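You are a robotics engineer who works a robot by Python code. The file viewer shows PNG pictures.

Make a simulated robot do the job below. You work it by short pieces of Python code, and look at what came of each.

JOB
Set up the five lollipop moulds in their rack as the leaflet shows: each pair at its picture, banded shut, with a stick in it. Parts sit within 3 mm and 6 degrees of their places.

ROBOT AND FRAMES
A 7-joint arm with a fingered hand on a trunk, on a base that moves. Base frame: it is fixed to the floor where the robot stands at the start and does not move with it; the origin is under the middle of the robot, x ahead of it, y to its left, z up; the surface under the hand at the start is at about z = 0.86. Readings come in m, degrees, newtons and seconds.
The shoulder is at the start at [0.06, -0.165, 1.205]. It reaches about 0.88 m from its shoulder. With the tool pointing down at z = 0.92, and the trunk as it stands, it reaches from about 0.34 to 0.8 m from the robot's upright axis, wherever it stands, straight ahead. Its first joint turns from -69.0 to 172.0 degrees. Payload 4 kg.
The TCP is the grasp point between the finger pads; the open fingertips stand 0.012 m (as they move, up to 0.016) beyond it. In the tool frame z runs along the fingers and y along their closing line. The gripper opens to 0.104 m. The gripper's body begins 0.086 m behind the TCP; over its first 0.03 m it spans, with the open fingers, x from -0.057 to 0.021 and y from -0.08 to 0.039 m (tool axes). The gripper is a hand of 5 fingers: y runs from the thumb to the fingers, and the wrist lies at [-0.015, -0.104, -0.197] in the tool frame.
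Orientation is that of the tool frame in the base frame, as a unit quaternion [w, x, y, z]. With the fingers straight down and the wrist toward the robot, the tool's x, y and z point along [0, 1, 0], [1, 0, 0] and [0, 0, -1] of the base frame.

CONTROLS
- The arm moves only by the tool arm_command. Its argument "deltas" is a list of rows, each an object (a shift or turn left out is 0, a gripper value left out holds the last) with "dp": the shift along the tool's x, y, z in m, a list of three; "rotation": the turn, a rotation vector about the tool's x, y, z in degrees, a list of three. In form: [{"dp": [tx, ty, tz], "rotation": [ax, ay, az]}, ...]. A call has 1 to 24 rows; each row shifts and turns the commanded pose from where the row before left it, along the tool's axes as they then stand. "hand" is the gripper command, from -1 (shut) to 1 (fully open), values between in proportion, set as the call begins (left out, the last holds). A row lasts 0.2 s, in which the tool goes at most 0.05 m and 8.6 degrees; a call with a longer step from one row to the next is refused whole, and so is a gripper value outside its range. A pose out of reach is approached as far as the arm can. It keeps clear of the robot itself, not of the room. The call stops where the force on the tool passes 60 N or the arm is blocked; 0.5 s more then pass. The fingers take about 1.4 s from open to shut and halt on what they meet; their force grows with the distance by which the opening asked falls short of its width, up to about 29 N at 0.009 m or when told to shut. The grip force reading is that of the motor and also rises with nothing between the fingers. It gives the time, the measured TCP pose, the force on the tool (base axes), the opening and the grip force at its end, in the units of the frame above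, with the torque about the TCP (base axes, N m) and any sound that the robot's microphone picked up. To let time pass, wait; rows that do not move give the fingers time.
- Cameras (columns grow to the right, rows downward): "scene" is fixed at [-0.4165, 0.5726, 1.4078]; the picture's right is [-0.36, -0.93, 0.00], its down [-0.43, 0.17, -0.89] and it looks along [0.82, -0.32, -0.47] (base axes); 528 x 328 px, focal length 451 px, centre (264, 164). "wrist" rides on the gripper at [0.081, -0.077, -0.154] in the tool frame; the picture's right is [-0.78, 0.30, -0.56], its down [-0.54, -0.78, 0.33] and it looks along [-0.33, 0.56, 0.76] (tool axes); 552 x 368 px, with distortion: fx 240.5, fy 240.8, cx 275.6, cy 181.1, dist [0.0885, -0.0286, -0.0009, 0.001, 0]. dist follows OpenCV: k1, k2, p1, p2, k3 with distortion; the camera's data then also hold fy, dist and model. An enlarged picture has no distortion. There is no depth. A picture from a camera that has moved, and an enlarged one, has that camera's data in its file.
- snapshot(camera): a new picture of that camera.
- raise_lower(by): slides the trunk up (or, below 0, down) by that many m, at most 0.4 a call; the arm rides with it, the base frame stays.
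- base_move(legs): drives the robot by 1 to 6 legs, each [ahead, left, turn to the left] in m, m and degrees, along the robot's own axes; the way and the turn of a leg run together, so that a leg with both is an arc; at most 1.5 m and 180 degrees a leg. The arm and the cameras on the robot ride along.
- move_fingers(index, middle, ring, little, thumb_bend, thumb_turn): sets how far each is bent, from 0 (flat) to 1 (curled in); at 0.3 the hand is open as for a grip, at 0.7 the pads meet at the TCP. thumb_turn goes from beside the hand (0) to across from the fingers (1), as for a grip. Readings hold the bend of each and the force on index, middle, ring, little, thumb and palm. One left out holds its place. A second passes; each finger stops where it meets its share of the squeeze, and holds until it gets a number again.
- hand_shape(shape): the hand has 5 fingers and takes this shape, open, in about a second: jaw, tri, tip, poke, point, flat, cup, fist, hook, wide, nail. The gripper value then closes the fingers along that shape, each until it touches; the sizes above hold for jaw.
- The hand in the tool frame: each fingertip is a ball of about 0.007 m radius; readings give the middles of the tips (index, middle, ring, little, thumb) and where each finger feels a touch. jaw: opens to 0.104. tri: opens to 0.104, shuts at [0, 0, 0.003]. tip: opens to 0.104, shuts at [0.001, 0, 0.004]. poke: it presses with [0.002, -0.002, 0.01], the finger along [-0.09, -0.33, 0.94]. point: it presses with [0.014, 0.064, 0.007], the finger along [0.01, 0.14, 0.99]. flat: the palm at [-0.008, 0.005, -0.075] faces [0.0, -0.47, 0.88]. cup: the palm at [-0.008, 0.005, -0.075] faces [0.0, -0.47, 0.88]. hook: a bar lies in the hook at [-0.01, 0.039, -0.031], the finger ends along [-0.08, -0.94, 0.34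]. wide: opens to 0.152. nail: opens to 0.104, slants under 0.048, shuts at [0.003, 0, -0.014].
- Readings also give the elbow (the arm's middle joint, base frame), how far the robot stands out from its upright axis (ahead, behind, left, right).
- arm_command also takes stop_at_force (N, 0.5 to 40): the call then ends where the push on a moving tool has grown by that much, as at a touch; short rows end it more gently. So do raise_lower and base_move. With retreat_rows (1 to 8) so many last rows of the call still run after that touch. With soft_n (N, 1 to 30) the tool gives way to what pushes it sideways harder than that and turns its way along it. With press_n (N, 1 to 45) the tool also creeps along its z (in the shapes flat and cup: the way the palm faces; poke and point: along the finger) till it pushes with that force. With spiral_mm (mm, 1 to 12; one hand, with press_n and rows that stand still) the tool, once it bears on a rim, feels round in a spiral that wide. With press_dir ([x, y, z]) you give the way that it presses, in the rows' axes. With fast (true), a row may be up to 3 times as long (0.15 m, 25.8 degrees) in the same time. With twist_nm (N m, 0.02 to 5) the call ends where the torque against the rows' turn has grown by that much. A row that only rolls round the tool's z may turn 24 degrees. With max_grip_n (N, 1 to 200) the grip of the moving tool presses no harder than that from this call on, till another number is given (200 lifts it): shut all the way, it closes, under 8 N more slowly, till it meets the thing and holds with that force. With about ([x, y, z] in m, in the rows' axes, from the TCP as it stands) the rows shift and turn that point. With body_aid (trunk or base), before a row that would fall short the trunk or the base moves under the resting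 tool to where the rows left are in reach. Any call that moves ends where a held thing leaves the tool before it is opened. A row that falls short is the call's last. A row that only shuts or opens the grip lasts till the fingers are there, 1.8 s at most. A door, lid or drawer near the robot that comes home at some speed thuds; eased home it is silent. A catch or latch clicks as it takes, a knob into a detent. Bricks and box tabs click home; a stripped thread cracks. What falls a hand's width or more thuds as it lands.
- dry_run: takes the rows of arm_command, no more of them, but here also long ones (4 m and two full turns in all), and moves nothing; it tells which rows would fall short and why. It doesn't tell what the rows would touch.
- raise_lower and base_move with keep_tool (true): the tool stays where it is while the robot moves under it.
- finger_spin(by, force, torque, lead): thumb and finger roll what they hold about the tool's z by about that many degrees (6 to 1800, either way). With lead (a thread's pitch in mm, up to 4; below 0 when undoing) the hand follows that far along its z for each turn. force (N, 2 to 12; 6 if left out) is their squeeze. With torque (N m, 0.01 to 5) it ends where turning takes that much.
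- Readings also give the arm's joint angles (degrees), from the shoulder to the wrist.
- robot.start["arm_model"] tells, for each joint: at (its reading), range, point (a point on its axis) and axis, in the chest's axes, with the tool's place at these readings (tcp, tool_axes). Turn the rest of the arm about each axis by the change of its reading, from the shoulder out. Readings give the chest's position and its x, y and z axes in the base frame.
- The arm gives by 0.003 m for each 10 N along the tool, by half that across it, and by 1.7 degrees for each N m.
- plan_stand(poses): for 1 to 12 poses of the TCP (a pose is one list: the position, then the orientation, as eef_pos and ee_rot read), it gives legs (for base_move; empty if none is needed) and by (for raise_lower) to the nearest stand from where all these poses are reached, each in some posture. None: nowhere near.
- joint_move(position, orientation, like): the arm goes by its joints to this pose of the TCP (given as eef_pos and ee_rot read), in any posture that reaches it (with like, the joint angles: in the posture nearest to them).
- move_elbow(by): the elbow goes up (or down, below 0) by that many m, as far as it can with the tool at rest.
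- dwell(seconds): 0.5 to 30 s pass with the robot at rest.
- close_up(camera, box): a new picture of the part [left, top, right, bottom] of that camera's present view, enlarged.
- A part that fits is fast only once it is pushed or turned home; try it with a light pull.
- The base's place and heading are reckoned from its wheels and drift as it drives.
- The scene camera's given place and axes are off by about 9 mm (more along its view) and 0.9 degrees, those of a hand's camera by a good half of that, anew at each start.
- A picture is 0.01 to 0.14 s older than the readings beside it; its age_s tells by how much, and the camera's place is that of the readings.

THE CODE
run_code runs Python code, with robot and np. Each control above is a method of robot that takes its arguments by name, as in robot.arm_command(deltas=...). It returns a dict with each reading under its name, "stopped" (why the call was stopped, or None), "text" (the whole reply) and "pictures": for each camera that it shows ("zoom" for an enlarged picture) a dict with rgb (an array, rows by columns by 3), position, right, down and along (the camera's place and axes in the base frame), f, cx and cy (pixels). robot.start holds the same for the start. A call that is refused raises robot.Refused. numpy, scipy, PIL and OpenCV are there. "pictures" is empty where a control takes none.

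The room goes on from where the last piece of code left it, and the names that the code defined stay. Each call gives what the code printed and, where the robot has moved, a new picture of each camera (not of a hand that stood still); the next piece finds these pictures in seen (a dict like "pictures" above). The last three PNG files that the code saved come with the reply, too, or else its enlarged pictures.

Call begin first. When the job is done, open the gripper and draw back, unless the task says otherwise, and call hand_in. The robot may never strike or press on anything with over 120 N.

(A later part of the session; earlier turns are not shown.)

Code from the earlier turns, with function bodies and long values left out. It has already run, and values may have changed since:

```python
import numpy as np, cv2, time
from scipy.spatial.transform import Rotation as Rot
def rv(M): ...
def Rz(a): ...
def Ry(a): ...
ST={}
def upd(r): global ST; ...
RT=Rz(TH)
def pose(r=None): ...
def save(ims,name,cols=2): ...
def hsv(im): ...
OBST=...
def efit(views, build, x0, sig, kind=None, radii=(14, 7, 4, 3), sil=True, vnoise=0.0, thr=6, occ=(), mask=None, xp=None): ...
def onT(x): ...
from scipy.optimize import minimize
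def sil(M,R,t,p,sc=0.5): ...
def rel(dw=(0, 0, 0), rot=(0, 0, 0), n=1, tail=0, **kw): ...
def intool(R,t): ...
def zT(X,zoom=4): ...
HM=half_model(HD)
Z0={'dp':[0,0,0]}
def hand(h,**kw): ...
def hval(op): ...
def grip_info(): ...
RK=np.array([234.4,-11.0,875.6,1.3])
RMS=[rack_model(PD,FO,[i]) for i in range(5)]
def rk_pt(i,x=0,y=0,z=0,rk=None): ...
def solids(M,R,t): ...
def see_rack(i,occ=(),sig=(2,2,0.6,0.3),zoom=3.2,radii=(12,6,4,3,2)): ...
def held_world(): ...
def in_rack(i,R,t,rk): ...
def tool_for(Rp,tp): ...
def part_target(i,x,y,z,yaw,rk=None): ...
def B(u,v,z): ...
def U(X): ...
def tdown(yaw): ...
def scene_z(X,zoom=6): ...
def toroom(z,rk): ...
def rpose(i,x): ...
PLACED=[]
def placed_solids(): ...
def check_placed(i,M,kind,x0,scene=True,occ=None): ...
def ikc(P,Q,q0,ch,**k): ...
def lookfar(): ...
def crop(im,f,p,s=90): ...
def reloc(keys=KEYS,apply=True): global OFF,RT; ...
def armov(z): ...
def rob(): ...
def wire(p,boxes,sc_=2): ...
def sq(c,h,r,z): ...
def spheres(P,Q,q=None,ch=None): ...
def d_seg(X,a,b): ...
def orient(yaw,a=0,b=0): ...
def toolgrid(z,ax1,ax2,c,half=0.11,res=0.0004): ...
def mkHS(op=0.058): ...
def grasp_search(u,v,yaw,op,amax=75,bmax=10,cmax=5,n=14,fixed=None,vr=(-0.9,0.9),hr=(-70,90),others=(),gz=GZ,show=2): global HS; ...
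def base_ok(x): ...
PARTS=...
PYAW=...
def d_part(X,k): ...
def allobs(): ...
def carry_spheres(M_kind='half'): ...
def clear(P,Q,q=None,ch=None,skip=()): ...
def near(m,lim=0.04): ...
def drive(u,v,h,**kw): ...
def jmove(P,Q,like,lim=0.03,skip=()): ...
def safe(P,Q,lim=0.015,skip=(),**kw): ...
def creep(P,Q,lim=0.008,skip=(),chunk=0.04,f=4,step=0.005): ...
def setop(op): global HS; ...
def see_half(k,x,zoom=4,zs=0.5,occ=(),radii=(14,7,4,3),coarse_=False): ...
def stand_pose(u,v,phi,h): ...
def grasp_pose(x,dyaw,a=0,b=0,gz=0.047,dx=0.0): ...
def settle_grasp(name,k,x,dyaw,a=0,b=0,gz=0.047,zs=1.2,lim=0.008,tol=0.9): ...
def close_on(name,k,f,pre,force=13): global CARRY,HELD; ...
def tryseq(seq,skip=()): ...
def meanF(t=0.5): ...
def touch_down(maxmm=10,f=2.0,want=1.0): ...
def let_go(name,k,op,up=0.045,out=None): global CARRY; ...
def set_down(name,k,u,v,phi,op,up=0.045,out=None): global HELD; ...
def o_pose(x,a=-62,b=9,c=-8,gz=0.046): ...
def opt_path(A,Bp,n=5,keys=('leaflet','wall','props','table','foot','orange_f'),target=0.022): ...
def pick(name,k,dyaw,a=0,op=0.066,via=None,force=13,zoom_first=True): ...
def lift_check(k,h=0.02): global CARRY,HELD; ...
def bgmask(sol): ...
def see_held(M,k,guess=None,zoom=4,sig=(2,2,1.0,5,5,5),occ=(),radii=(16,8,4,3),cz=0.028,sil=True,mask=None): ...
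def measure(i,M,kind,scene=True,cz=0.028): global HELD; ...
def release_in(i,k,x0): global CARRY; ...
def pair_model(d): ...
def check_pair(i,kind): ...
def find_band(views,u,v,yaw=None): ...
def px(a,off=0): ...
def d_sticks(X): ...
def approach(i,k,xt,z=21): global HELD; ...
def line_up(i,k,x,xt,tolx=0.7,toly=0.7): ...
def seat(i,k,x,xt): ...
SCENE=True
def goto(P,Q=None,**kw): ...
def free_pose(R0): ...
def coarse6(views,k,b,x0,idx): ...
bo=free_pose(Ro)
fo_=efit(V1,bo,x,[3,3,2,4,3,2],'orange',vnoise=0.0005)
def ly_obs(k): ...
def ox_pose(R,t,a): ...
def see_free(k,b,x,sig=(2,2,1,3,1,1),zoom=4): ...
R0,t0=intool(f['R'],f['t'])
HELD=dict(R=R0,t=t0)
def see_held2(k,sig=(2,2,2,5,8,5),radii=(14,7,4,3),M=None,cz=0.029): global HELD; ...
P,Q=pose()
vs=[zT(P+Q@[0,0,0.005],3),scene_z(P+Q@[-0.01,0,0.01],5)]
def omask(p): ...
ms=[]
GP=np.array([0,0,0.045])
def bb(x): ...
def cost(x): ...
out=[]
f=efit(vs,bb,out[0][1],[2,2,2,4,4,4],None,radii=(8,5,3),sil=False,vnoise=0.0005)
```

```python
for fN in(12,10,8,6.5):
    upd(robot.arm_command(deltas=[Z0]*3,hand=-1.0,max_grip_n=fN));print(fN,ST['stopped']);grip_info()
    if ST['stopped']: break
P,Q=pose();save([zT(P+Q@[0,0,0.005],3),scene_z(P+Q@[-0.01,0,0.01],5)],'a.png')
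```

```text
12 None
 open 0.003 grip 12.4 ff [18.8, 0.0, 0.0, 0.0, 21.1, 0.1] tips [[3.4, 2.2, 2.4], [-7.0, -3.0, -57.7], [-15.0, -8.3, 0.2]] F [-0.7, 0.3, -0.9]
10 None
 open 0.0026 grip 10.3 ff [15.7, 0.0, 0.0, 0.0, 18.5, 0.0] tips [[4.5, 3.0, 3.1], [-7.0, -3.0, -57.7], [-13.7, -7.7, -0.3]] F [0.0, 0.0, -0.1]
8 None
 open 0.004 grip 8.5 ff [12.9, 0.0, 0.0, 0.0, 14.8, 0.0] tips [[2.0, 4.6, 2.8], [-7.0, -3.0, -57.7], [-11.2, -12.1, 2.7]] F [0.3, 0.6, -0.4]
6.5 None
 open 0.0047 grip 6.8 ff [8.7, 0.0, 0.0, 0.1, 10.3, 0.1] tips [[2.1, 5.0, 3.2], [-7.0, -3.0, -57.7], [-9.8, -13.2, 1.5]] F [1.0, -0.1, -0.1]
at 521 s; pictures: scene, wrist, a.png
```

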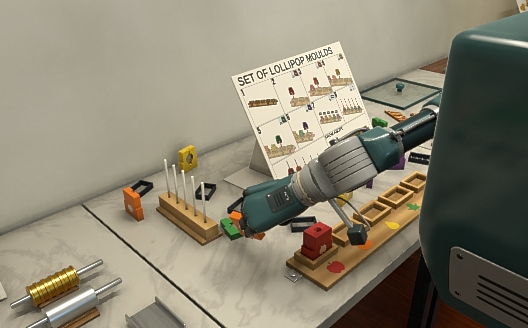

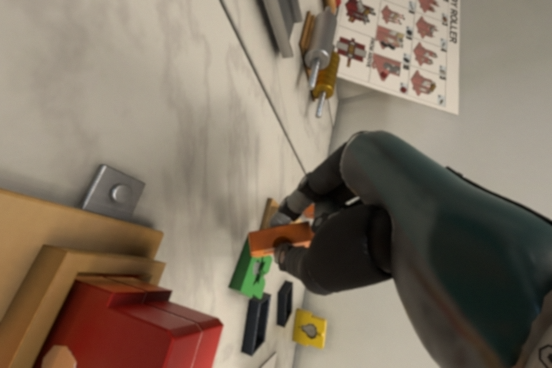

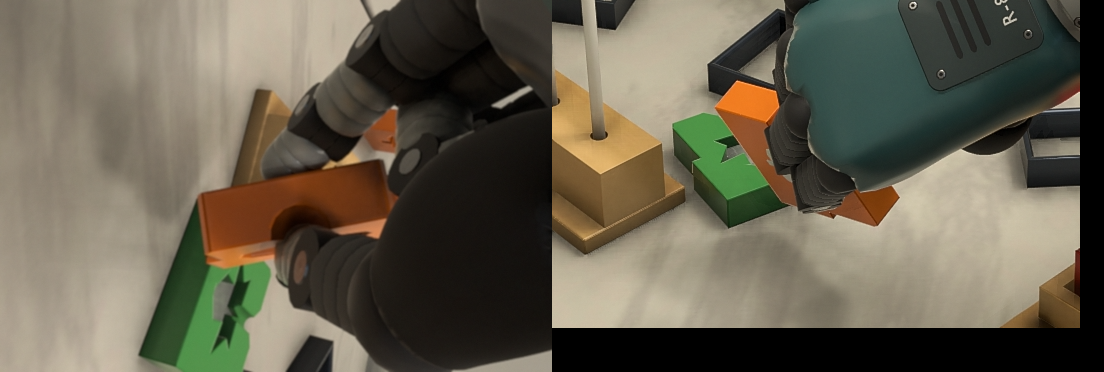

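```python
for fN in(5,4,3.2):
    upd(robot.arm_command(deltas=[Z0]*3,hand=-1.0,max_grip_n=fN));print(fN,ST['stopped']);grip_info()
    T=np.array(ST['fingertips'])
    if ST['stopped'] or abs(T[0,0]-T[4,0])<0.003: break
P,Q=pose();save([zT(P+Q@[0,0,0.005],3),scene_z(P+Q@[-0.01,0,0.01],5)],'a.png')
```

```text
5 None
 open 0.0033 grip 5.1 ff [6.7, 0.0, 0.0, 0.0, 7.1, 0.0] tips [[1.6, 6.4, 4.7], [-7.0, -3.0, -57.7], [-8.1, -14.2, 3.2]] F [0.9, -0.5, -0.9]
4 None
 open 0.004 grip 3.7 ff [5.8, 0.1, 0.0, 0.1, 6.4, 0.1] tips [[1.6, 6.4, 4.7], [-8.6, -2.7, -56.5], [-6.3, -14.1, 2.8]] F [-0.3, 0.2, -1.1]
3.2 None
 open 0.0046 grip 3.3 ff [4.1, 0.0, 0.1, 0.1, 5.5, 0.1] tips [[1.7, 7.2, 4.5], [-8.2, -2.8, -55.8], [-3.6, -14.0, 3.1]] F [-0.1, -0.2, -0.9]
at 523 s; pictures: scene, wrist, a.png
```

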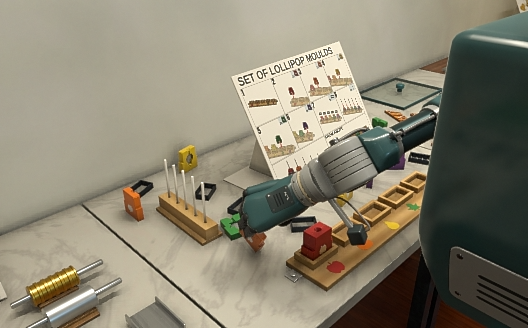

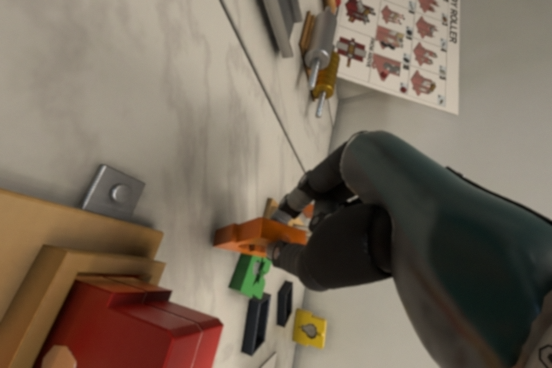

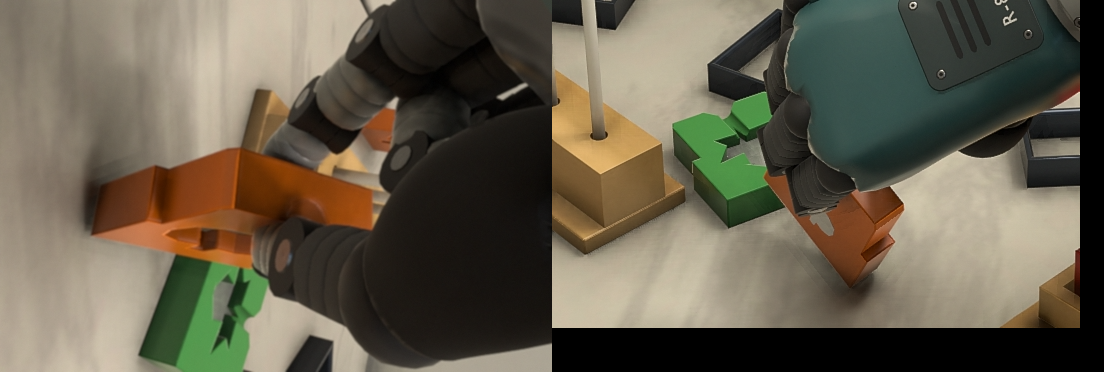

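```python
r=rel([0,0,0.015],n=6);grip_info()
upd(robot.dwell(seconds=2));grip_info()
P,Q=pose();vs=[zT(P+Q@[0.01,0,0.015],3),scene_z(P+[0,0,-0.015],5)];save(vs,'a.png')
```

```text
open 0.006 grip 3.4 ff [4.0, 0.1, 0.1, 0.1, 5.5, 0.0] tips [[1.7, 7.2, 4.5], [-7.2, -2.5, -53.9], [-3.6, -14.0, 3.1]] F [-0.4, 0.4, -1.0]
 open 0.006 grip 3.2 ff [4.1, 0.1, 0.1, 0.1, 5.4, 0.0] tips [[1.7, 7.2, 4.5], [-7.2, -2.5, -53.9], [-3.6, -14.0, 3.1]] F [-0.2, -0.3, -1.8]
at 527 s; pictures: scene, wrist, a.png
```

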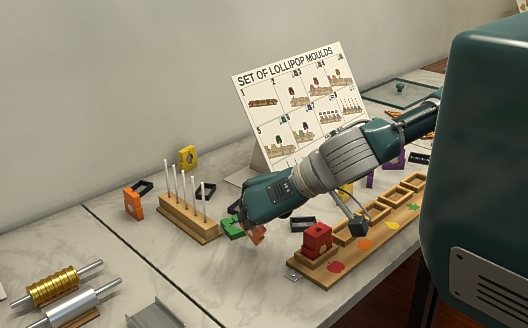

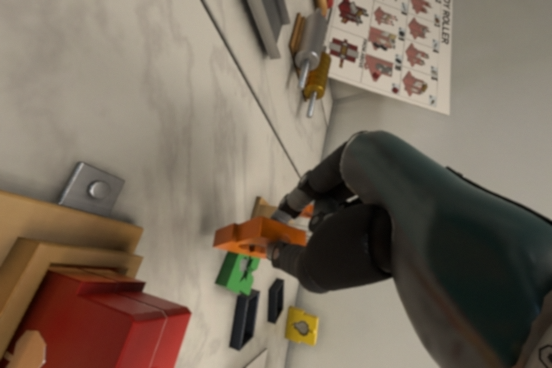

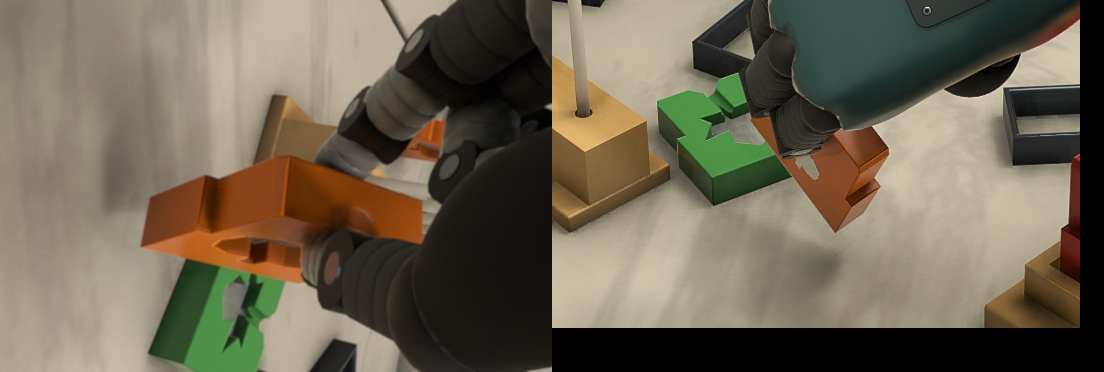

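```python
def wide_fit(vs,maskf,R0,starts,GP=np.array([0,0,0.045]),c0=(0,0,2)):
    P,Q=pose();ms=[]
    for p in vs:
        m=maskf(p);h=hsv(p['rgb']);ig=~m&((h[...,2]<110)|((h[...,0]>70)&(h[...,0]<105)));H,W=m.shape
        f_=lambda a:cv2.resize(a.astype(np.float32),(W//2,H//2),interpolation=cv2.INTER_AREA);ms.append((f_(m),1-f_(ig)))
    def bb(x):
        R=Q@Rot.from_rotvec(np.radians(x[3:6])).as_matrix()@R0;return HM,R,P+Q@(x[:3]/1000)-R@GP
    def cost(x):
        M,R,t=bb(x);c=0
        for p,(m,w) in zip(vs,ms):
            s=sil(M,R,t,p)*w;i=(s*m).sum();c-=i/(s.sum()+m.sum()-i+1e-6)
        return c/len(vs)+1e-4*np.sum((x[:3]-c0)**2)
    out=[]
    for S in starts:
        x0=np.r_[c0,np.degrees(rv(S))];r=minimize(cost,x0,method='Nelder-Mead',options=dict(initial_simplex=np.vstack([x0,x0+np.diag([3,3,3,12,12,12.])]),maxfev=500,xatol=0.2,fatol=1e-3));out.append((r.fun,r.x))
    out.sort(key=lambda o:o[0]);print([(round(o[0],2),o[1].round(0)) for o in out[:3]])
    f=efit(vs,bb,out[0][1],[3,3,3,5,5,5],None,radii=(12,8,5,3),sil=False,vnoise=0.0005);print(f['x'],f['inl']);save(f['ims'],'a.png');return f
f=wide_fit(vs,omask,R0,[Rz(rz)@Ry(ry) for rz in(-20,-5) for ry in(40,60,80)],c0=(-1,-3,3))
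R,t=intool(f['R'],f['t']);HELD=dict(R=R,t=t);print(R,t*1000,RT.T@f['R'],sep='\n')
```

```text
[(np.float64(-0.77), array([  0.,  -6.,   0.,   9.,  62., -12.])), (np.float64(-0.77), array([  1.,  -6.,   0.,   9.,  62., -11.])), (np.float64(-0.77), array([  1.,  -6.,   1.,   9.,  63., -12.]))]
[ -0.7987  -5.5647   1.4198  10.475   63.962  -12.4426] 0.7198660714285714
[[ 0.9629 -0.2574 -0.0814]
 [-0.2536 -0.9658  0.0538]
 [-0.0925 -0.0311 -0.9952]]
[ 2.8647 -7.9843 46.2052]
[[-0.8339 -0.0788 -0.5463]
 [-0.0407 -0.9783  0.2032]
 [-0.5505  0.1917  0.8125]]
at 527 s; pictures: a.png
```

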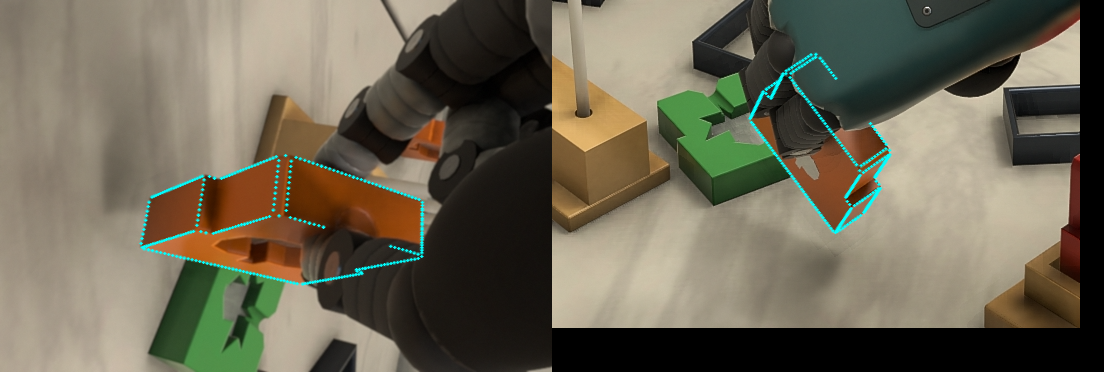

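```python
CARRY=carry_spheres()
P,Q=pose();goto(P+RT@[-0.02,0.03,0.02],Q,step=0.006)
safe(*stand_pose(0.27,0.305,150,0.02),step=0.006,astep=2.5,skip=('~table',),lim=0.008);grip_info()
g=see_held2('orange',sig=(3,3,3,6,10,6))
```

```text
open 0.0061 grip 2.2 ff [3.9, 0.1, 0.1, 0.0, 5.5, 0.0] tips [[1.7, 7.2, 4.5], [-7.2, -2.5, -53.9], [-3.6, -14.0, 3.1]] F [0.0, 0.5, 0.0]
 held2: change [-0.9  0.2  1.1  0.1 -2.9 -0. ] foot in tool [-0.4 -7.9 47.4] inl 0.77
at 533 s; pictures: scene, wrist, a.png
```

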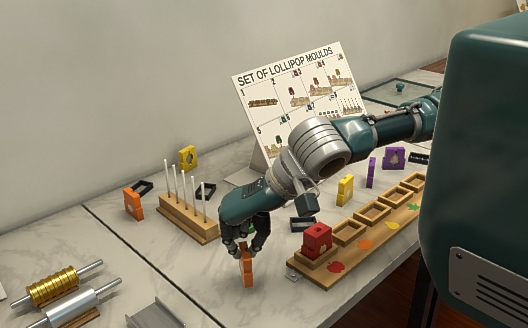

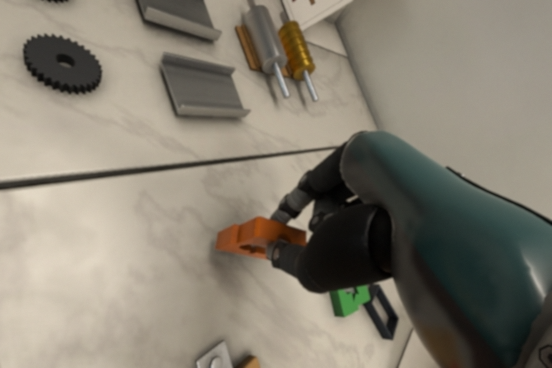

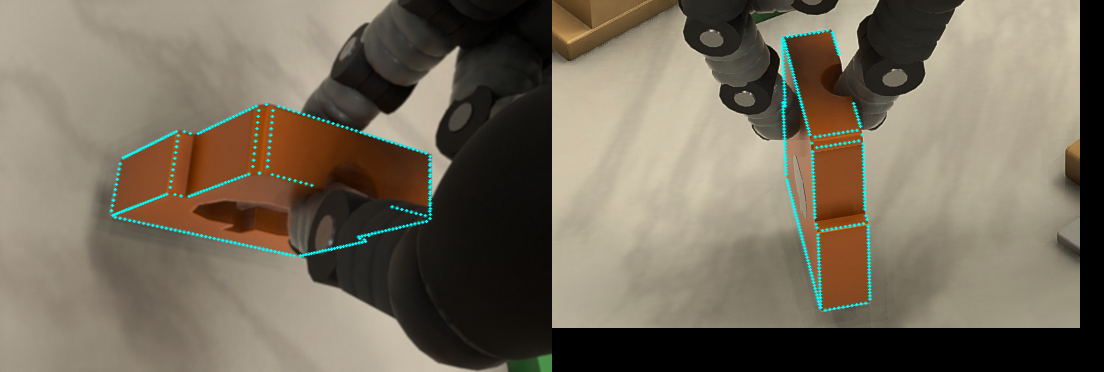

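```python
safe(*stand_pose(0.27,0.305,105,0.012),step=0.006,astep=3,skip=('~table',),lim=0.008)
g=see_held2('orange',sig=(1,1,1,3,5,3),radii=(8,4,3))
goto(*stand_pose(0.27,0.305,105,0.004));F=touch_down(9,f=1.8,want=0.6)
g=see_held2('orange',sig=(1,1,1,3,5,3),radii=(8,4,3));print(np.degrees((RT.T@g['R'])[:2,2]))
assert F[2]>0.5 and np.abs(np.degrees((RT.T@g['R'])[:2,2])).max()<4
f=let_go('orange_s','orange',0.04)
```

```text
held2: change [-0.1  0.4  0.1 -0.5 -0.5  0. ] foot in tool [-1.  -7.2 47.5] inl 0.80
STOPPED stopped in row 6: the force on the tool changed by as much as was asked; the commanded pose now lies on the row's line, as far along as the tool got
 touch: F0 [-0.26  0.02 -1.05] F [-0.74 -0.41  2.44] foot z 863.1 tilt [0.2 0.3]
 held2: change [-0.3  0.1 -0.3 -0.2  0.1 -0.3] foot in tool [-1.2 -6.8 47.2] inl 0.80
[0.0065 0.1676]
 seen [270.4 304.9 862.9 105.1] inl 0.87
at 546 s; pictures: scene, wrist, a.png
```

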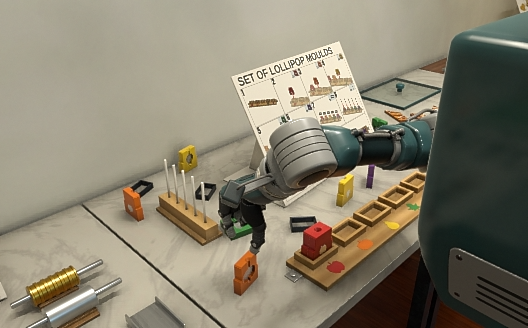

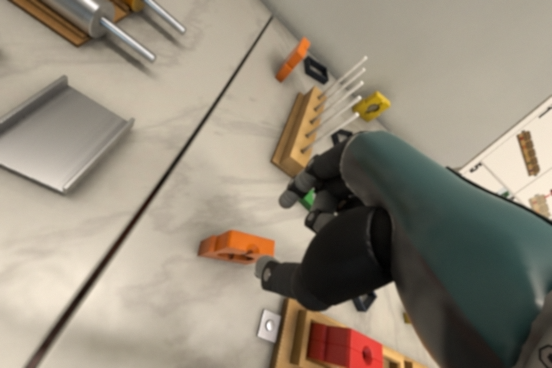

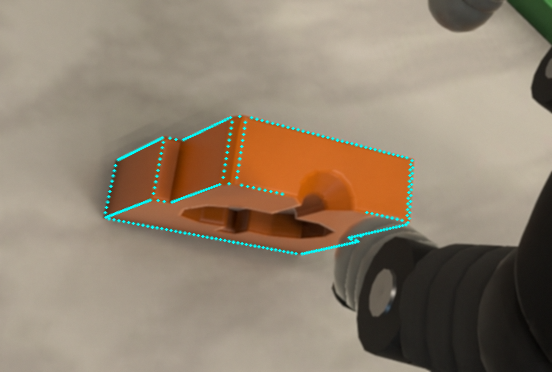

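```python
def pinch_ok():
    T=np.array(ST['fingertips']);d=(T[0]-T[4])*1000
    if abs(d[0])>4.5 or abs(d[2])>6: raise RuntimeError('fingertips out of line %s'%d)
def pick(name,k,dyaw,a=0,op=0.066,force=6,gz=0.045,lift=True):
    x=np.array([PARTS[name][0]*1000,PARTS[name][1]*1000,0,PYAW[name]]);setop(op)
    P,Q=grasp_pose(x,dyaw,a,gz=gz)
    safe(P+[0,0,0.085],Q,skip=(name,))
    safe(P+[0,0,0.037],Q,step=0.02,lim=0.008)
    f=see_half(k,x,zs=1.0,coarse_=True)
    if f['inl']<0.7: save(f['ims'],'a.png');raise RuntimeError('poor fit')
    PARTS[name]=(f['x'][0]/1000,f['x'][1]/1000);PYAW[name]=f['x'][3]
    f=settle_grasp(name,k,f['x'],dyaw,a,gz=gz,lim=0.005)
    g=close_on(name,k,f,0.053,force);pinch_ok()
    return lift_check(k) if lift else g
def lift_check(k,h=0.015,to=1.0):
    global HELD,CARRY
    rel([0,0,h],n=4);g=see_held(HM,k);HELD=dict(R=g['Rt'],t=g['tt']);CARRY=carry_spheres();grip_info();pinch_ok()
    if g['inl']<0.6: save(g['ims'],'b.png');raise RuntimeError('poor fit')
    if to: P,Q=pose();safe(np.r_[P[:2],to],Q,lim=0.004,step=0.012)
    return g
P0,Q0=pose();safe(np.r_[P0[:2],1.0],Q0)
g=pick('orange_s','orange',0,lift=False)
g=lift_check('orange',0.008,None)
for j in range(2):
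    P,Q=pose();goto(P+RT@[0,0.02,0],Rz(15)@Q,step=0.02,astep=7.5);goto(P,Q,step=0.02,astep=7.5);upd(robot.dwell(seconds=3))
    see_held(HM,'orange');grip_info()
```

```text
seen [270.9 304.6 862.2 105. ] inl 0.98
 crept to [0.2715 0.3044 0.9098] q [55.9, 37.7, -73.6, 99.3, 92.0, -64.6, -54.2] {}
 seen [270.9 305.1 863.  104.8] inl 0.98
 err tool mm [ 0.3  0.9 -1.2]
 seen [270.9 306.1 863.1 104.8] inl 0.97
 err tool mm [-0.3 -0.9  0.2]
 open 0.0418 grip 6.3 ff [6.2, 0.1, 0.0, 0.0, 6.2, 0.0] tips [[-0.1, 26.8, 3.2], [-9.1, -2.4, -51.3], [-0.8, -29.1, 3.2]] F [-0.4, -1.0, -0.9]
 touch [[-0.0003, 0.0217, 0.0039], None, None, None, [0.0, -0.024, 0.0031]]
 held: change [ 0.8  0.4 -0.2  0.5  0.   0. ] foot in tool [ 0.7 -0.9 48. ] inl 0.84
 held: change [-0.1 -0.2  0.1 -0.8 -0.1 -0.2] foot in tool [ 0.5 -0.4 48.1] inl 0.84
 open 0.0412 grip 6.2 ff [5.9, 0.1, 0.0, 0.0, 6.2, 0.0] tips [[-0.1, 26.8, 3.2], [-9.3, -1.9, -59.8], [-0.8, -29.1, 3.2]] F [0.2, 0.2, -1.3]
 held: change [-0.   0.   0.1  0.   0.   0. ] foot in tool [ 0.5 -0.4 48.2] inl 0.84
 open 0.0412 grip 5.9 ff [6.0, 0.0, 0.1, 0.0, 5.9, 0.0] tips [[-0.1, 26.8, 3.2], [-9.3, -1.9, -59.8], [-0.8, -29.1, 3.2]] F [0.0, 0.1, -0.4]
 held: change [ 0.   0.   0.1  0.  -0.   0. ] foot in tool [ 0.5 -0.4 48.2] inl 0.84
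 open 0.0412 grip 6.3 ff [6.1, 0.0, 0.1, 0.0, 6.0, 0.0] tips [[-0.1, 26.8, 3.2], [-9.3, -1.9, -59.8], [-0.8, -29.1, 3.2]] F [0.0, 0.8, -0.4]
at 569 s; pictures: scene, wrist, a.png
```

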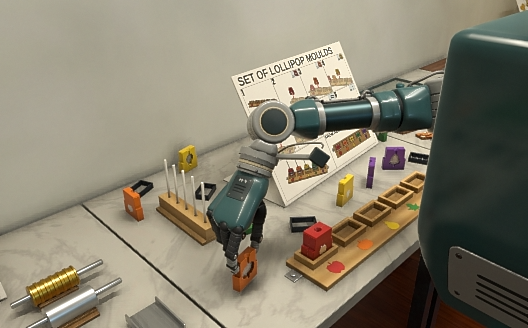

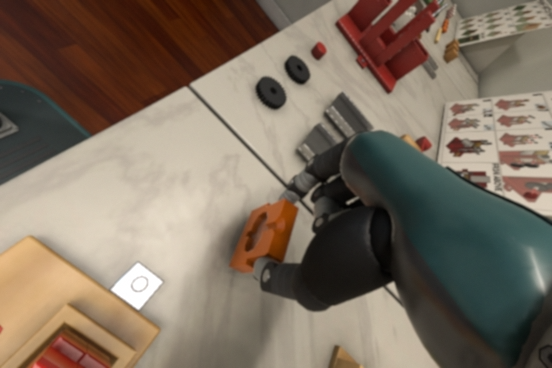

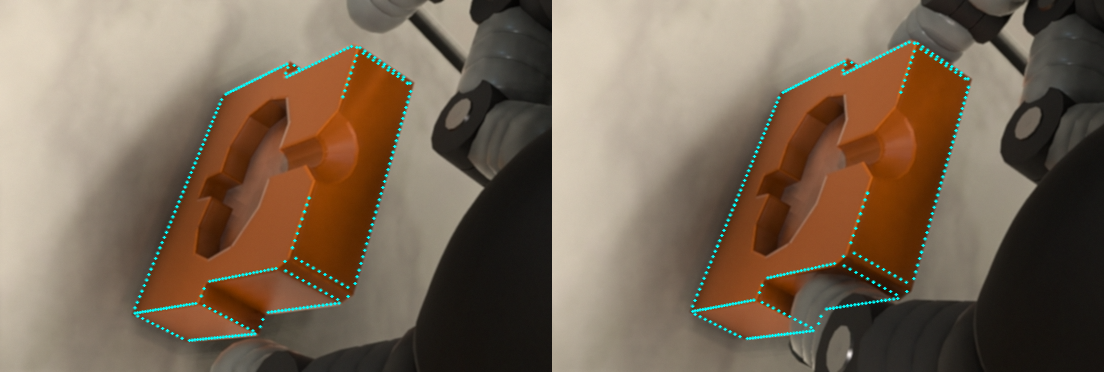

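```python
def measure(i,M,kind,scene=True,cz=0.028):
    global HELD
    ro=solids(RMS[i],*onT(RK));same=[s for M_,j,x,k in PLACED if j==i and k==kind for s in solids(M_,*rpose(j,x))]
    mk=bgmask(same) if same else None
    g=see_held(M,kind,cz=cz,occ=ro+placed_solids(),mask=mk,sig=(0.3,0.3,0.3,0.6,2,1),radii=(6,4,3))
    if g['inl']<0.3: save(g['ims'],'b.png');raise RuntimeError('held part not where it was')
    if g['inl']>0.72 or abs(g['x'][4])>1.0: HELD=dict(R=g['Rt'],t=g['tt'])
    k=see_rack(i,solids(M,*held_world())+placed_solids())
    pos,yaw,tilt=in_rack(i,*held_world(),k['rk']);x=np.r_[pos,yaw,tilt];ims=g['ims']+k['ims']
    if scene:
        zs=scene_z(rk_pt(i,0,0,pos[2]+22))
        f=efit([toroom(g['z'],k['rk']),zs],lambda x:(M,*rpose(i,x)),x,[1,1,1,0.7,0.7,0.7],kind,radii=(4,3,2),vnoise=0.0002,occ=ro+placed_solids(),mask=mk)
        print(' wrist only',x.round(2),'both',f['x'].round(2),'inl %.2f'%f['inl']);x=f['x'];ims=f['ims']+k['ims']
    else: print(' wrist only',x.round(2))
    return x,ims
def carry(P,Q,**kw):
    r=safe(P,Q,step=0.018,astep=4.5,**kw);pinch_ok();return r
def approach(i,k,xt,z=21):
    yaw=90 if xt>0 else -90
    carry(*tool_for(*part_target(i,xt,0,78,yaw)),lim=0.01)
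    safe(*tool_for(*part_target(i,xt,0,z,yaw)),step=0.008,skip=('~mould%d'%i,'mould%d'%i,'~rack'),lim=0.004,stop_at_force=3)
    x,ims=measure(i,HM,k,SCENE);save(ims,'a.png');return x
P,Q=pose();carry(np.r_[P[:2],1.005],Q,lim=0.004)
x=approach(1,'orange',6.7)
x=line_up(1,'orange',x,[6.7,0,17,90,0,0])
```

```text
held: change [-0.   0.1  0.1 -0.1 -0.1 -0. ] foot in tool [ 0.4 -0.3 48.2] inl 0.83
 rack off [1.27 2.25 0.11 0.1 ] inl 0.91 med 0.33
 wrist only [ 5.83 -1.11 20.48 90.05 -0.02  0.1 ] both [ 5.89 -1.08 20.16 90.32 -0.    0.01] inl 0.83
 held: change [-0.   0.   0.1  0.  -0.1 -0. ] foot in tool [ 0.3 -0.3 48.3] inl 0.83
 rack off [-0.43  2.27 -1.54 -0.08] inl 0.89 med 0.34
 wrist only [ 6.57 -0.05 17.66 89.79  0.09 -0.02] both [ 6.51 -0.21 17.9  89.98 -0.03 -0.23] inl 0.84
at 577 s; pictures: scene, wrist, a.png
```

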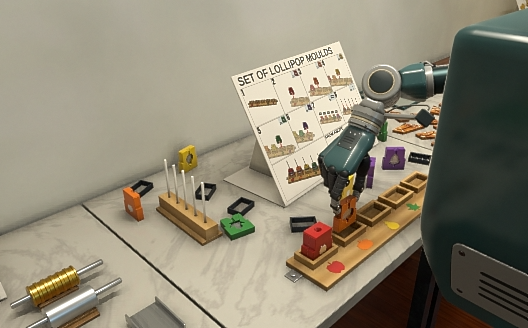

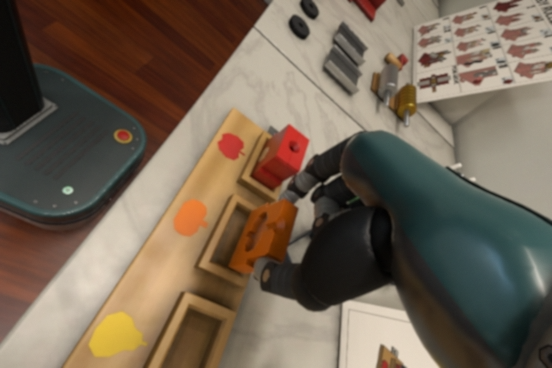

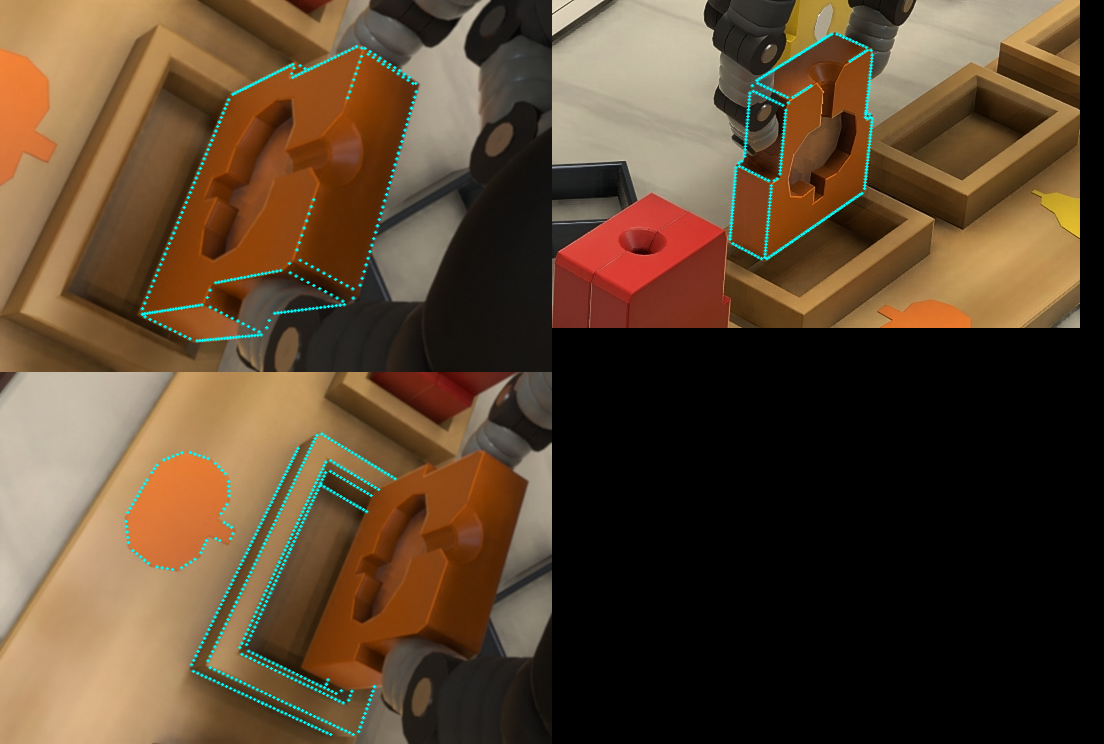

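```python
x=seat(1,'orange',x,[7.2,0,0,90,0,0])
release_in(1,'orange',x)
PLACED.pop();f=check_placed(1,HM,'orange',x);PLACED.append((HM,1,f['x'].copy(),'orange'));save(f['ims'],'a.png')
P0,Q0=pose();safe(np.r_[P0[:2],1.05],Q0)
xl=[594.2,337.9,0,180]
for a in(0,-10):
    P,Q=grasp_pose(xl,180,a,gz=0.045);tryseq([(B(0.35,0.25,1.1),tdown(30)),(P+[0,0,0.16],Q),(P,Q)],skip=('orange_l',))
```

```text
F [ 0.08  0.55 -0.8 ]
 held: change [-0.   0.   0.1 -0.   0.1 -0. ] foot in tool [ 0.4 -0.2 48.3] inl 0.79
 rack off [-1.15  1.5  -1.06  0.07] inl 0.91 med 0.31
 wrist only [ 7.73  0.52  6.54 89.65  0.19 -0.04] both [ 7.65  0.39  6.79 89.8   0.06 -0.27] inl 0.78
STOPPED stopped in row 4: the force on the tool changed by as much as was asked; the commanded pose now lies on the row's line, as far along as the tool got
 touch: F0 [ 0.03  0.23 -0.98] F [0.22 0.04 1.12] foot z 875.0 tilt [-0.   0.1]
 held: change [-0.   0.2 -0.1  0.1  0.1  0.4] foot in tool [ 0.5 -0.2 48.2] inl 0.71
 rack off [ 0.07  2.62 -0.25 -0.16] inl 0.91 med 0.29
 wrist only [ 7.09 -0.44 -0.37 89.88 -0.01  0.13] both [ 6.95 -0.52 -0.03 89.75 -0.02  0.04] inl 0.80
 rack off [-0.91  2.02 -0.8   0.06] inl 0.89 med 0.27
 placed [ 7.01 -0.57 -0.15 89.75  0.04 -0.08] inl 0.98
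Traceback (most recent call last):
  File "code107", line 5, in <module>
    P0,Q0=pose();safe(np.r_[P0[:2],1.05],Q0)
                 ~~~~^^^^^^^^^^^^^^^^^^^^^^^
  File "code58", line 5, in safe
    if min(m.values())<lim: raise RuntimeError('too near %s'%near(m,lim))
                            ^^^^^^^^^^^^^^^^^^^^^^^^^^^^^^^^^^^^^^^^^^^^^
RuntimeError: too near {'mould1': 0.013}
at 589 s; pictures: scene, wrist, a.png
```

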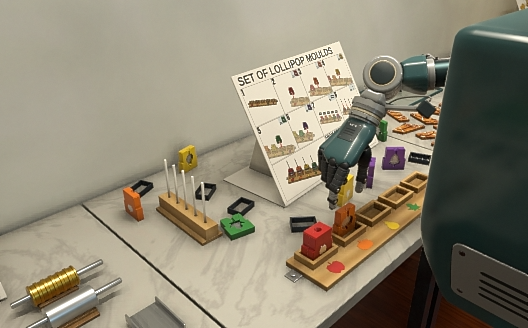

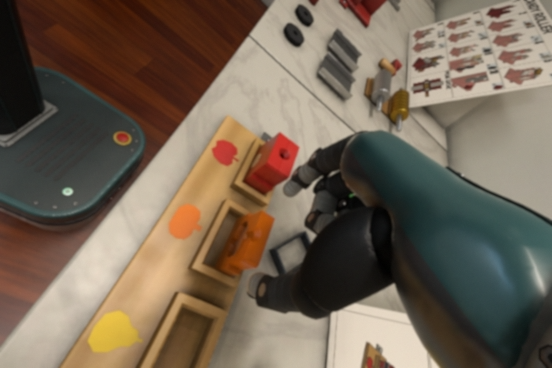

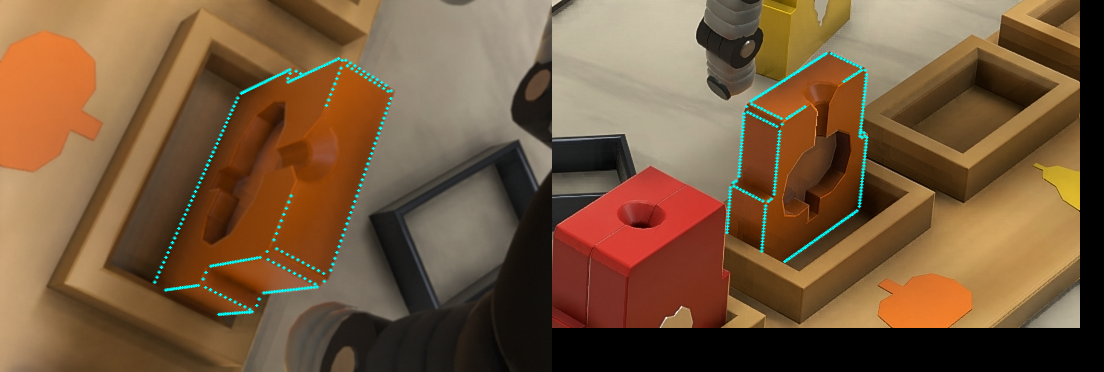

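```python
def rise(z=1.05):
    P0,Q0=pose();return safe(np.r_[P0[:2],z],Q0,lim=0.002)
rise()
xl=[594.2,337.9,0,180]
for a in(0,-10,-18):
    P,Q=grasp_pose(xl,180,a,gz=0.045);tryseq([(B(0.35,0.25,1.1),tdown(30)),(P+[0,0,0.16],Q),(P,Q)],skip=('orange_l',))
```

```text
[0.35 0.25 1.1 ] True [ 72.  45. -65. 117.  61. -76.  37.] {}
[0.594 0.338 1.071] True [ 81.   2. -70.  43.  46. -68.  41.] {}
[0.594 0.338 0.911] True [ 70.  -4. -74.  26.  42. -49.  40.] {}
[0.35 0.25 1.1 ] True [ 72.  45. -65. 117.  61. -76.  37.] {}
[0.594 0.338 1.071] True [ 84.  -3. -74.  36.  43. -71.  39.] {}
[0.594 0.338 0.911] False [ 73. -16. -77.   7.  40. -48.  35.] {}
[0.35 0.25 1.1 ] True [ 72.  45. -65. 117.  61. -76.  37.] {}
[0.594 0.339 1.071] True [ 85.  -9. -77.  28.  40. -72.  36.] {}
[0.594 0.339 0.911] False [ 73. -19. -86.   4.  41. -51.  37.] {}
at 590 s; pictures: scene, wrist
```

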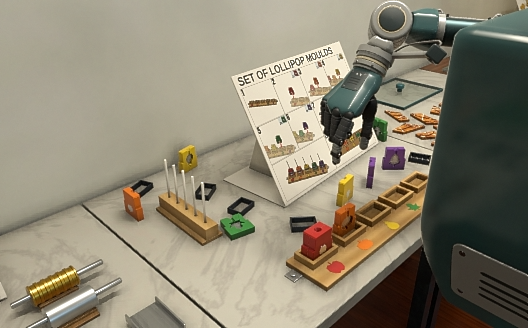

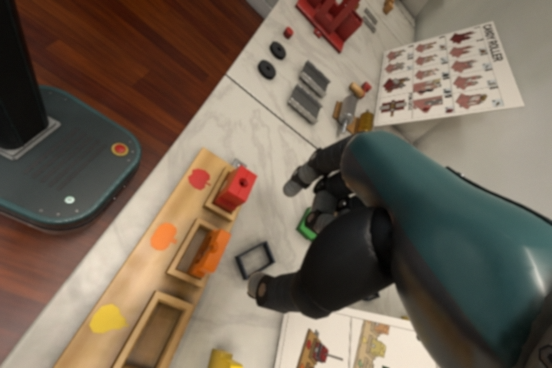

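```python
safe(B(0.25,-0.02,1.1),tdown(75))
drive(-0.11,0.32,rob()[2])
safe(B(0.27,-0.05,1.1),tdown(70));reloc();print(rob())
safe(B(0.4,0.27,1.12),tdown(25))
P,Q=grasp_pose(xl,180,0,gz=0.045);safe(P+[0,0,0.17],Q)
g=pick('orange_l','orange',180,lift=False)
g=lift_check('orange',0.015,1.07)
```

```text
base at [-0.106  0.325  0.146]
reloc n=4 shift [-0.8  1.6 -0. ] turn 0.19
[-0.1036  0.3246 -0.0457]
 seen [596.8 334.6 862.9 179.8] inl 1.00
 crept to [0.5986 0.3355 0.9101] q [63.2, 12.2, -72.5, 61.8, 32.1, -62.9, 54.4] {}
 seen [597.  336.4 862.9 179.8] inl 0.98
 err tool mm [ 0.8 -1.7 -0.8]
 seen [595.6 335.5 862.4 179.8] inl 0.97
 err tool mm [ 0.7 -0.2 -1.2]
 seen [596.1 336.4 864.7 179.8] inl 0.98
 err tool mm [ 0.  -0.  -0.4]
 open 0.04 grip 5.9 ff [5.7, 0.0, 0.0, 0.1, 5.3, 0.1] tips [[0.6, 27.2, 3.9], [-8.7, -4.5, -50.7], [0.3, -28.5, 3.6]] F [0.2, 0.6, 0.0]
 touch [[0.0008, 0.0226, 0.0034], None, None, None, [0.0, -0.023, 0.0021]]
 held: change [-0.1 -0.3  0.6  0.3 -0.  -0.1] foot in tool [-0.3 -0.2 48.2] inl 0.82
 held: change [ 0.1 -0.1  0.4  0.3  0.3  0.2] foot in tool [ 0.  -0.5 48.6] inl 0.83
 open 0.0396 grip 6.2 ff [5.6, 0.0, 0.0, 0.1, 5.6, 0.0] tips [[0.6, 27.2, 3.9], [-9.2, -1.7, -58.6], [0.3, -28.5, 3.6]] F [0.0, -1.0, -1.3]
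at 611 s; pictures: scene, wrist, a.png
```

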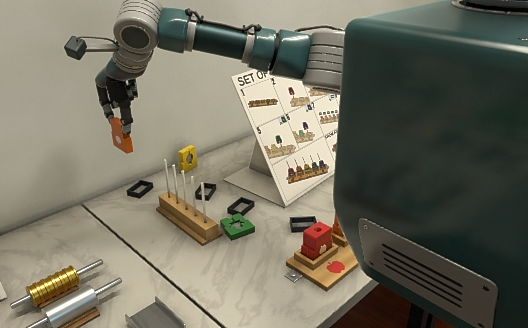

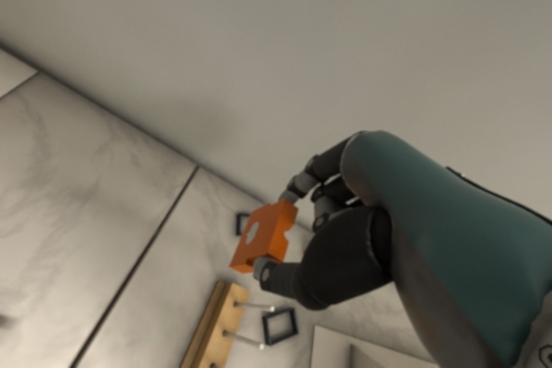

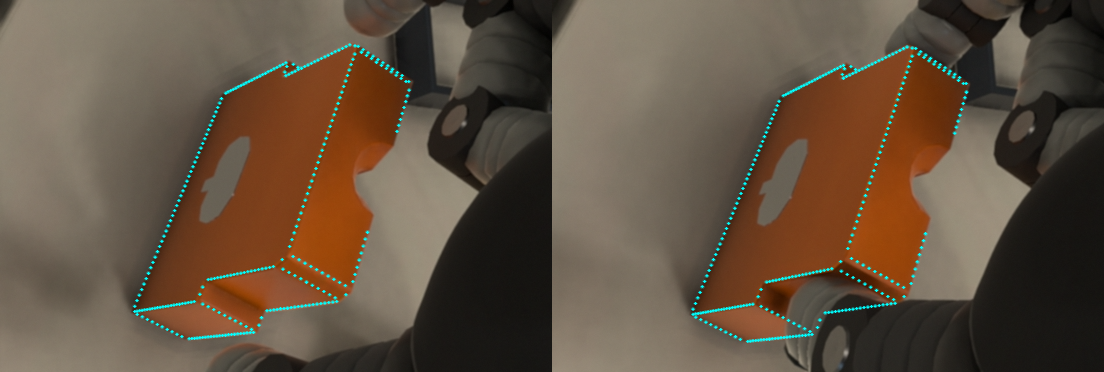

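```python
carry(B(0.38,0.32,1.07),tdown(10))
carry(B(0.36,0.12,1.06),tdown(60))
drive(-0.21,0.2,rob()[2]);print(U(ST['eef_pos']));pinch_ok()
carry(B(0.28,-0.04,1.06),tdown(70));reloc();print(rob())
g=see_held(HM,'orange');print(g['x'])
x=approach(1,'orange',-13)
x=line_up(1,'orange',x,[-7.5,-0.3,17,-90,0,0])
```

```text
base at [-0.212  0.199 -0.246]
[ 0.2536 -0.004   1.0601]
reloc n=4 shift [ 0.5 -1.   0. ] turn -0.28
[-0.2142  0.1982  0.1375]
 held: change [ 0.1 -0.1  0.6 -0.1  0.2  0. ] foot in tool [ 0.3 -0.6 49.2] inl 0.76
[ 0.0699 -0.1174  0.5646 -0.0709  0.2491  0.0443]
 held: change [ 0.1 -0.1  0.3  0.1  0.2 -0. ] foot in tool [ 0.3 -0.7 48.9] inl 0.65
 rack off [-1.07  1.1  -0.34  0.55] inl 0.80 med 0.44
 wrist only [-12.96  -1.48  21.64 -90.59   0.02   0.05] both [-13.03  -1.45  20.72 -90.44   0.3    0.11] inl 0.62
 held: change [ 0.  -0.2  0.1  0.2  0.3  0. ] foot in tool [ 0.4 -0.9 48.7] inl 0.54
 rack off [ 0.19  1.29 -0.96  0.22] inl 0.85 med 0.38
 wrist only [ -8.14  -1.04  17.76 -89.78   0.22  -0.11] both [ -8.23  -1.03  17.03 -89.81   0.36  -0.2 ] inl 0.61
 held: change [ 0.  -0.1  0.2  0.1  0.9  0.2] foot in tool [ 0.8 -0.8 48.8] inl 0.56
 rack off [-0.24  1.12 -1.09  0.12] inl 0.84 med 0.53
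 wrist only [ -6.4   -0.05  17.59 -89.79  -0.36  -0.1 ] both [ -6.95  -0.1   16.87 -89.86   0.2   -0.28] inl 0.59
at 626 s; pictures: scene, wrist, a.png
```

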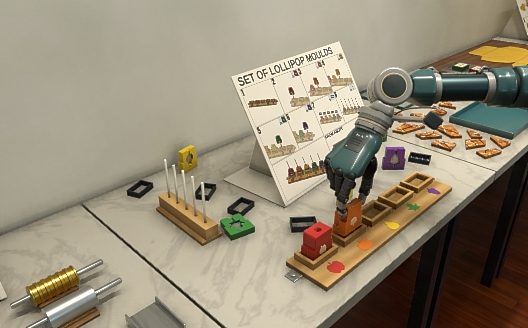

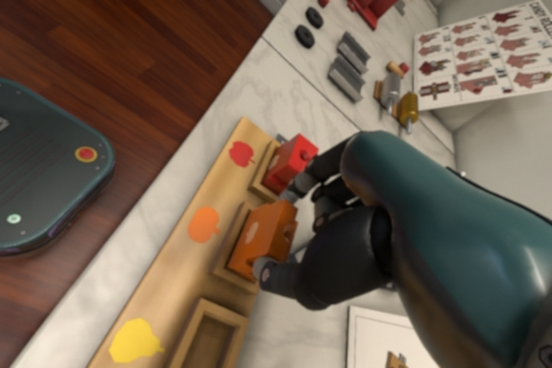

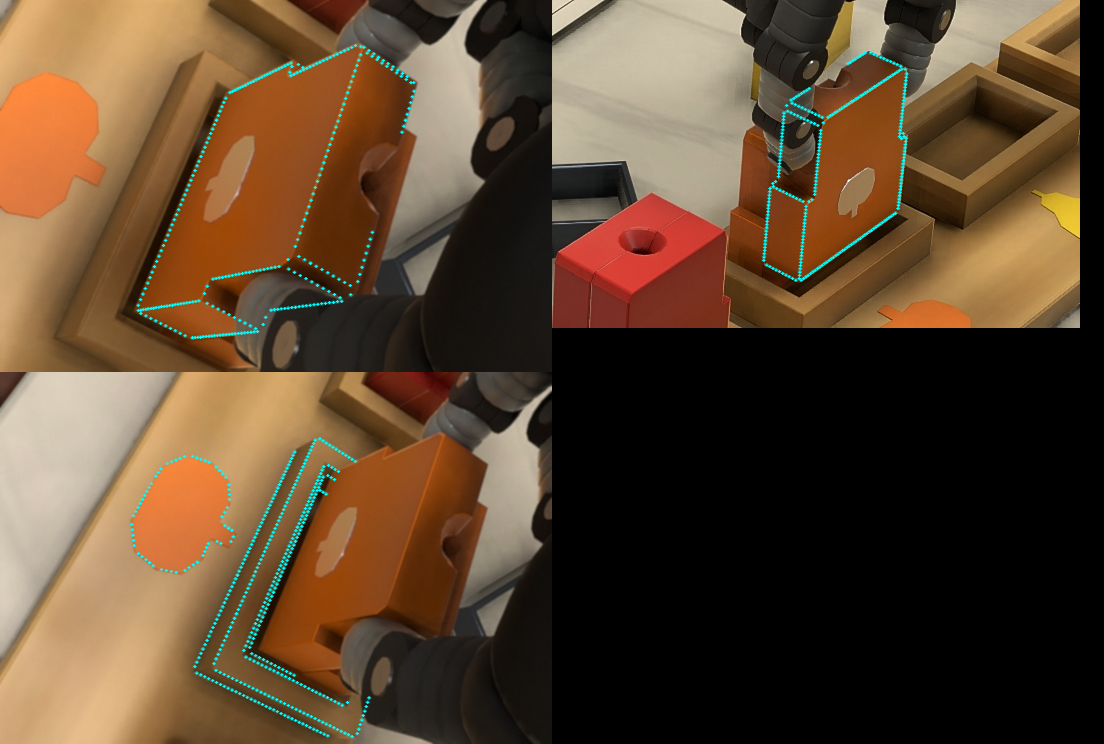

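```python
x=seat(1,'orange',x,[-7.0,-0.3,0,-90,0,0])
release_in(1,'orange',[-6.8,-0.4,0,-90,0,0])
f=check_pair(1,'orange');rise()
```

```text
F [-0.32  0.56 -1.09]
 held: change [ 0.  -0.2  0.   1.   2.2  0.1] foot in tool [ 2.  -1.6 48.6] inl 0.44
 rack off [-1.84  0.3   0.7   0.04] inl 0.77 med 0.46
 wrist only [ -7.19   0.44   5.83 -89.67   1.56   1.23] both [ -7.34   0.2    6.92 -89.7    0.81   0.31] inl 0.48
STOPPED stopped in row 5: the force on the tool changed by as much as was asked; the commanded pose now lies on the row's line, as far along as the tool got
 touch: F0 [ 0.06  0.67 -1.12] F [-0.12  0.59  1.19] foot z 877.0 tilt [0.8 1.1]
 held: change [ 0.   0.4 -0.2 -0.3  0.   0.2] foot in tool [ 2.  -1.  48.3] inl 0.38
 rack off [-0.11  2.08  0.4   0.12] inl 0.76 med 0.51
 wrist only [ -7.42  -2.05   1.01 -90.35   0.85   1.13] both [ -6.77  -0.88   0.97 -90.11   0.36   0.45] inl 0.43
 rack off [-0.96  2.36  0.31  0.09] inl 0.82 med 0.43
 pair: front x,y / rear x,y / z / yaw [-6.6  -0.22  7.23 -0.44  0.27 -0.33] inl 0.80
at 639 s; pictures: scene, wrist, a.png
```

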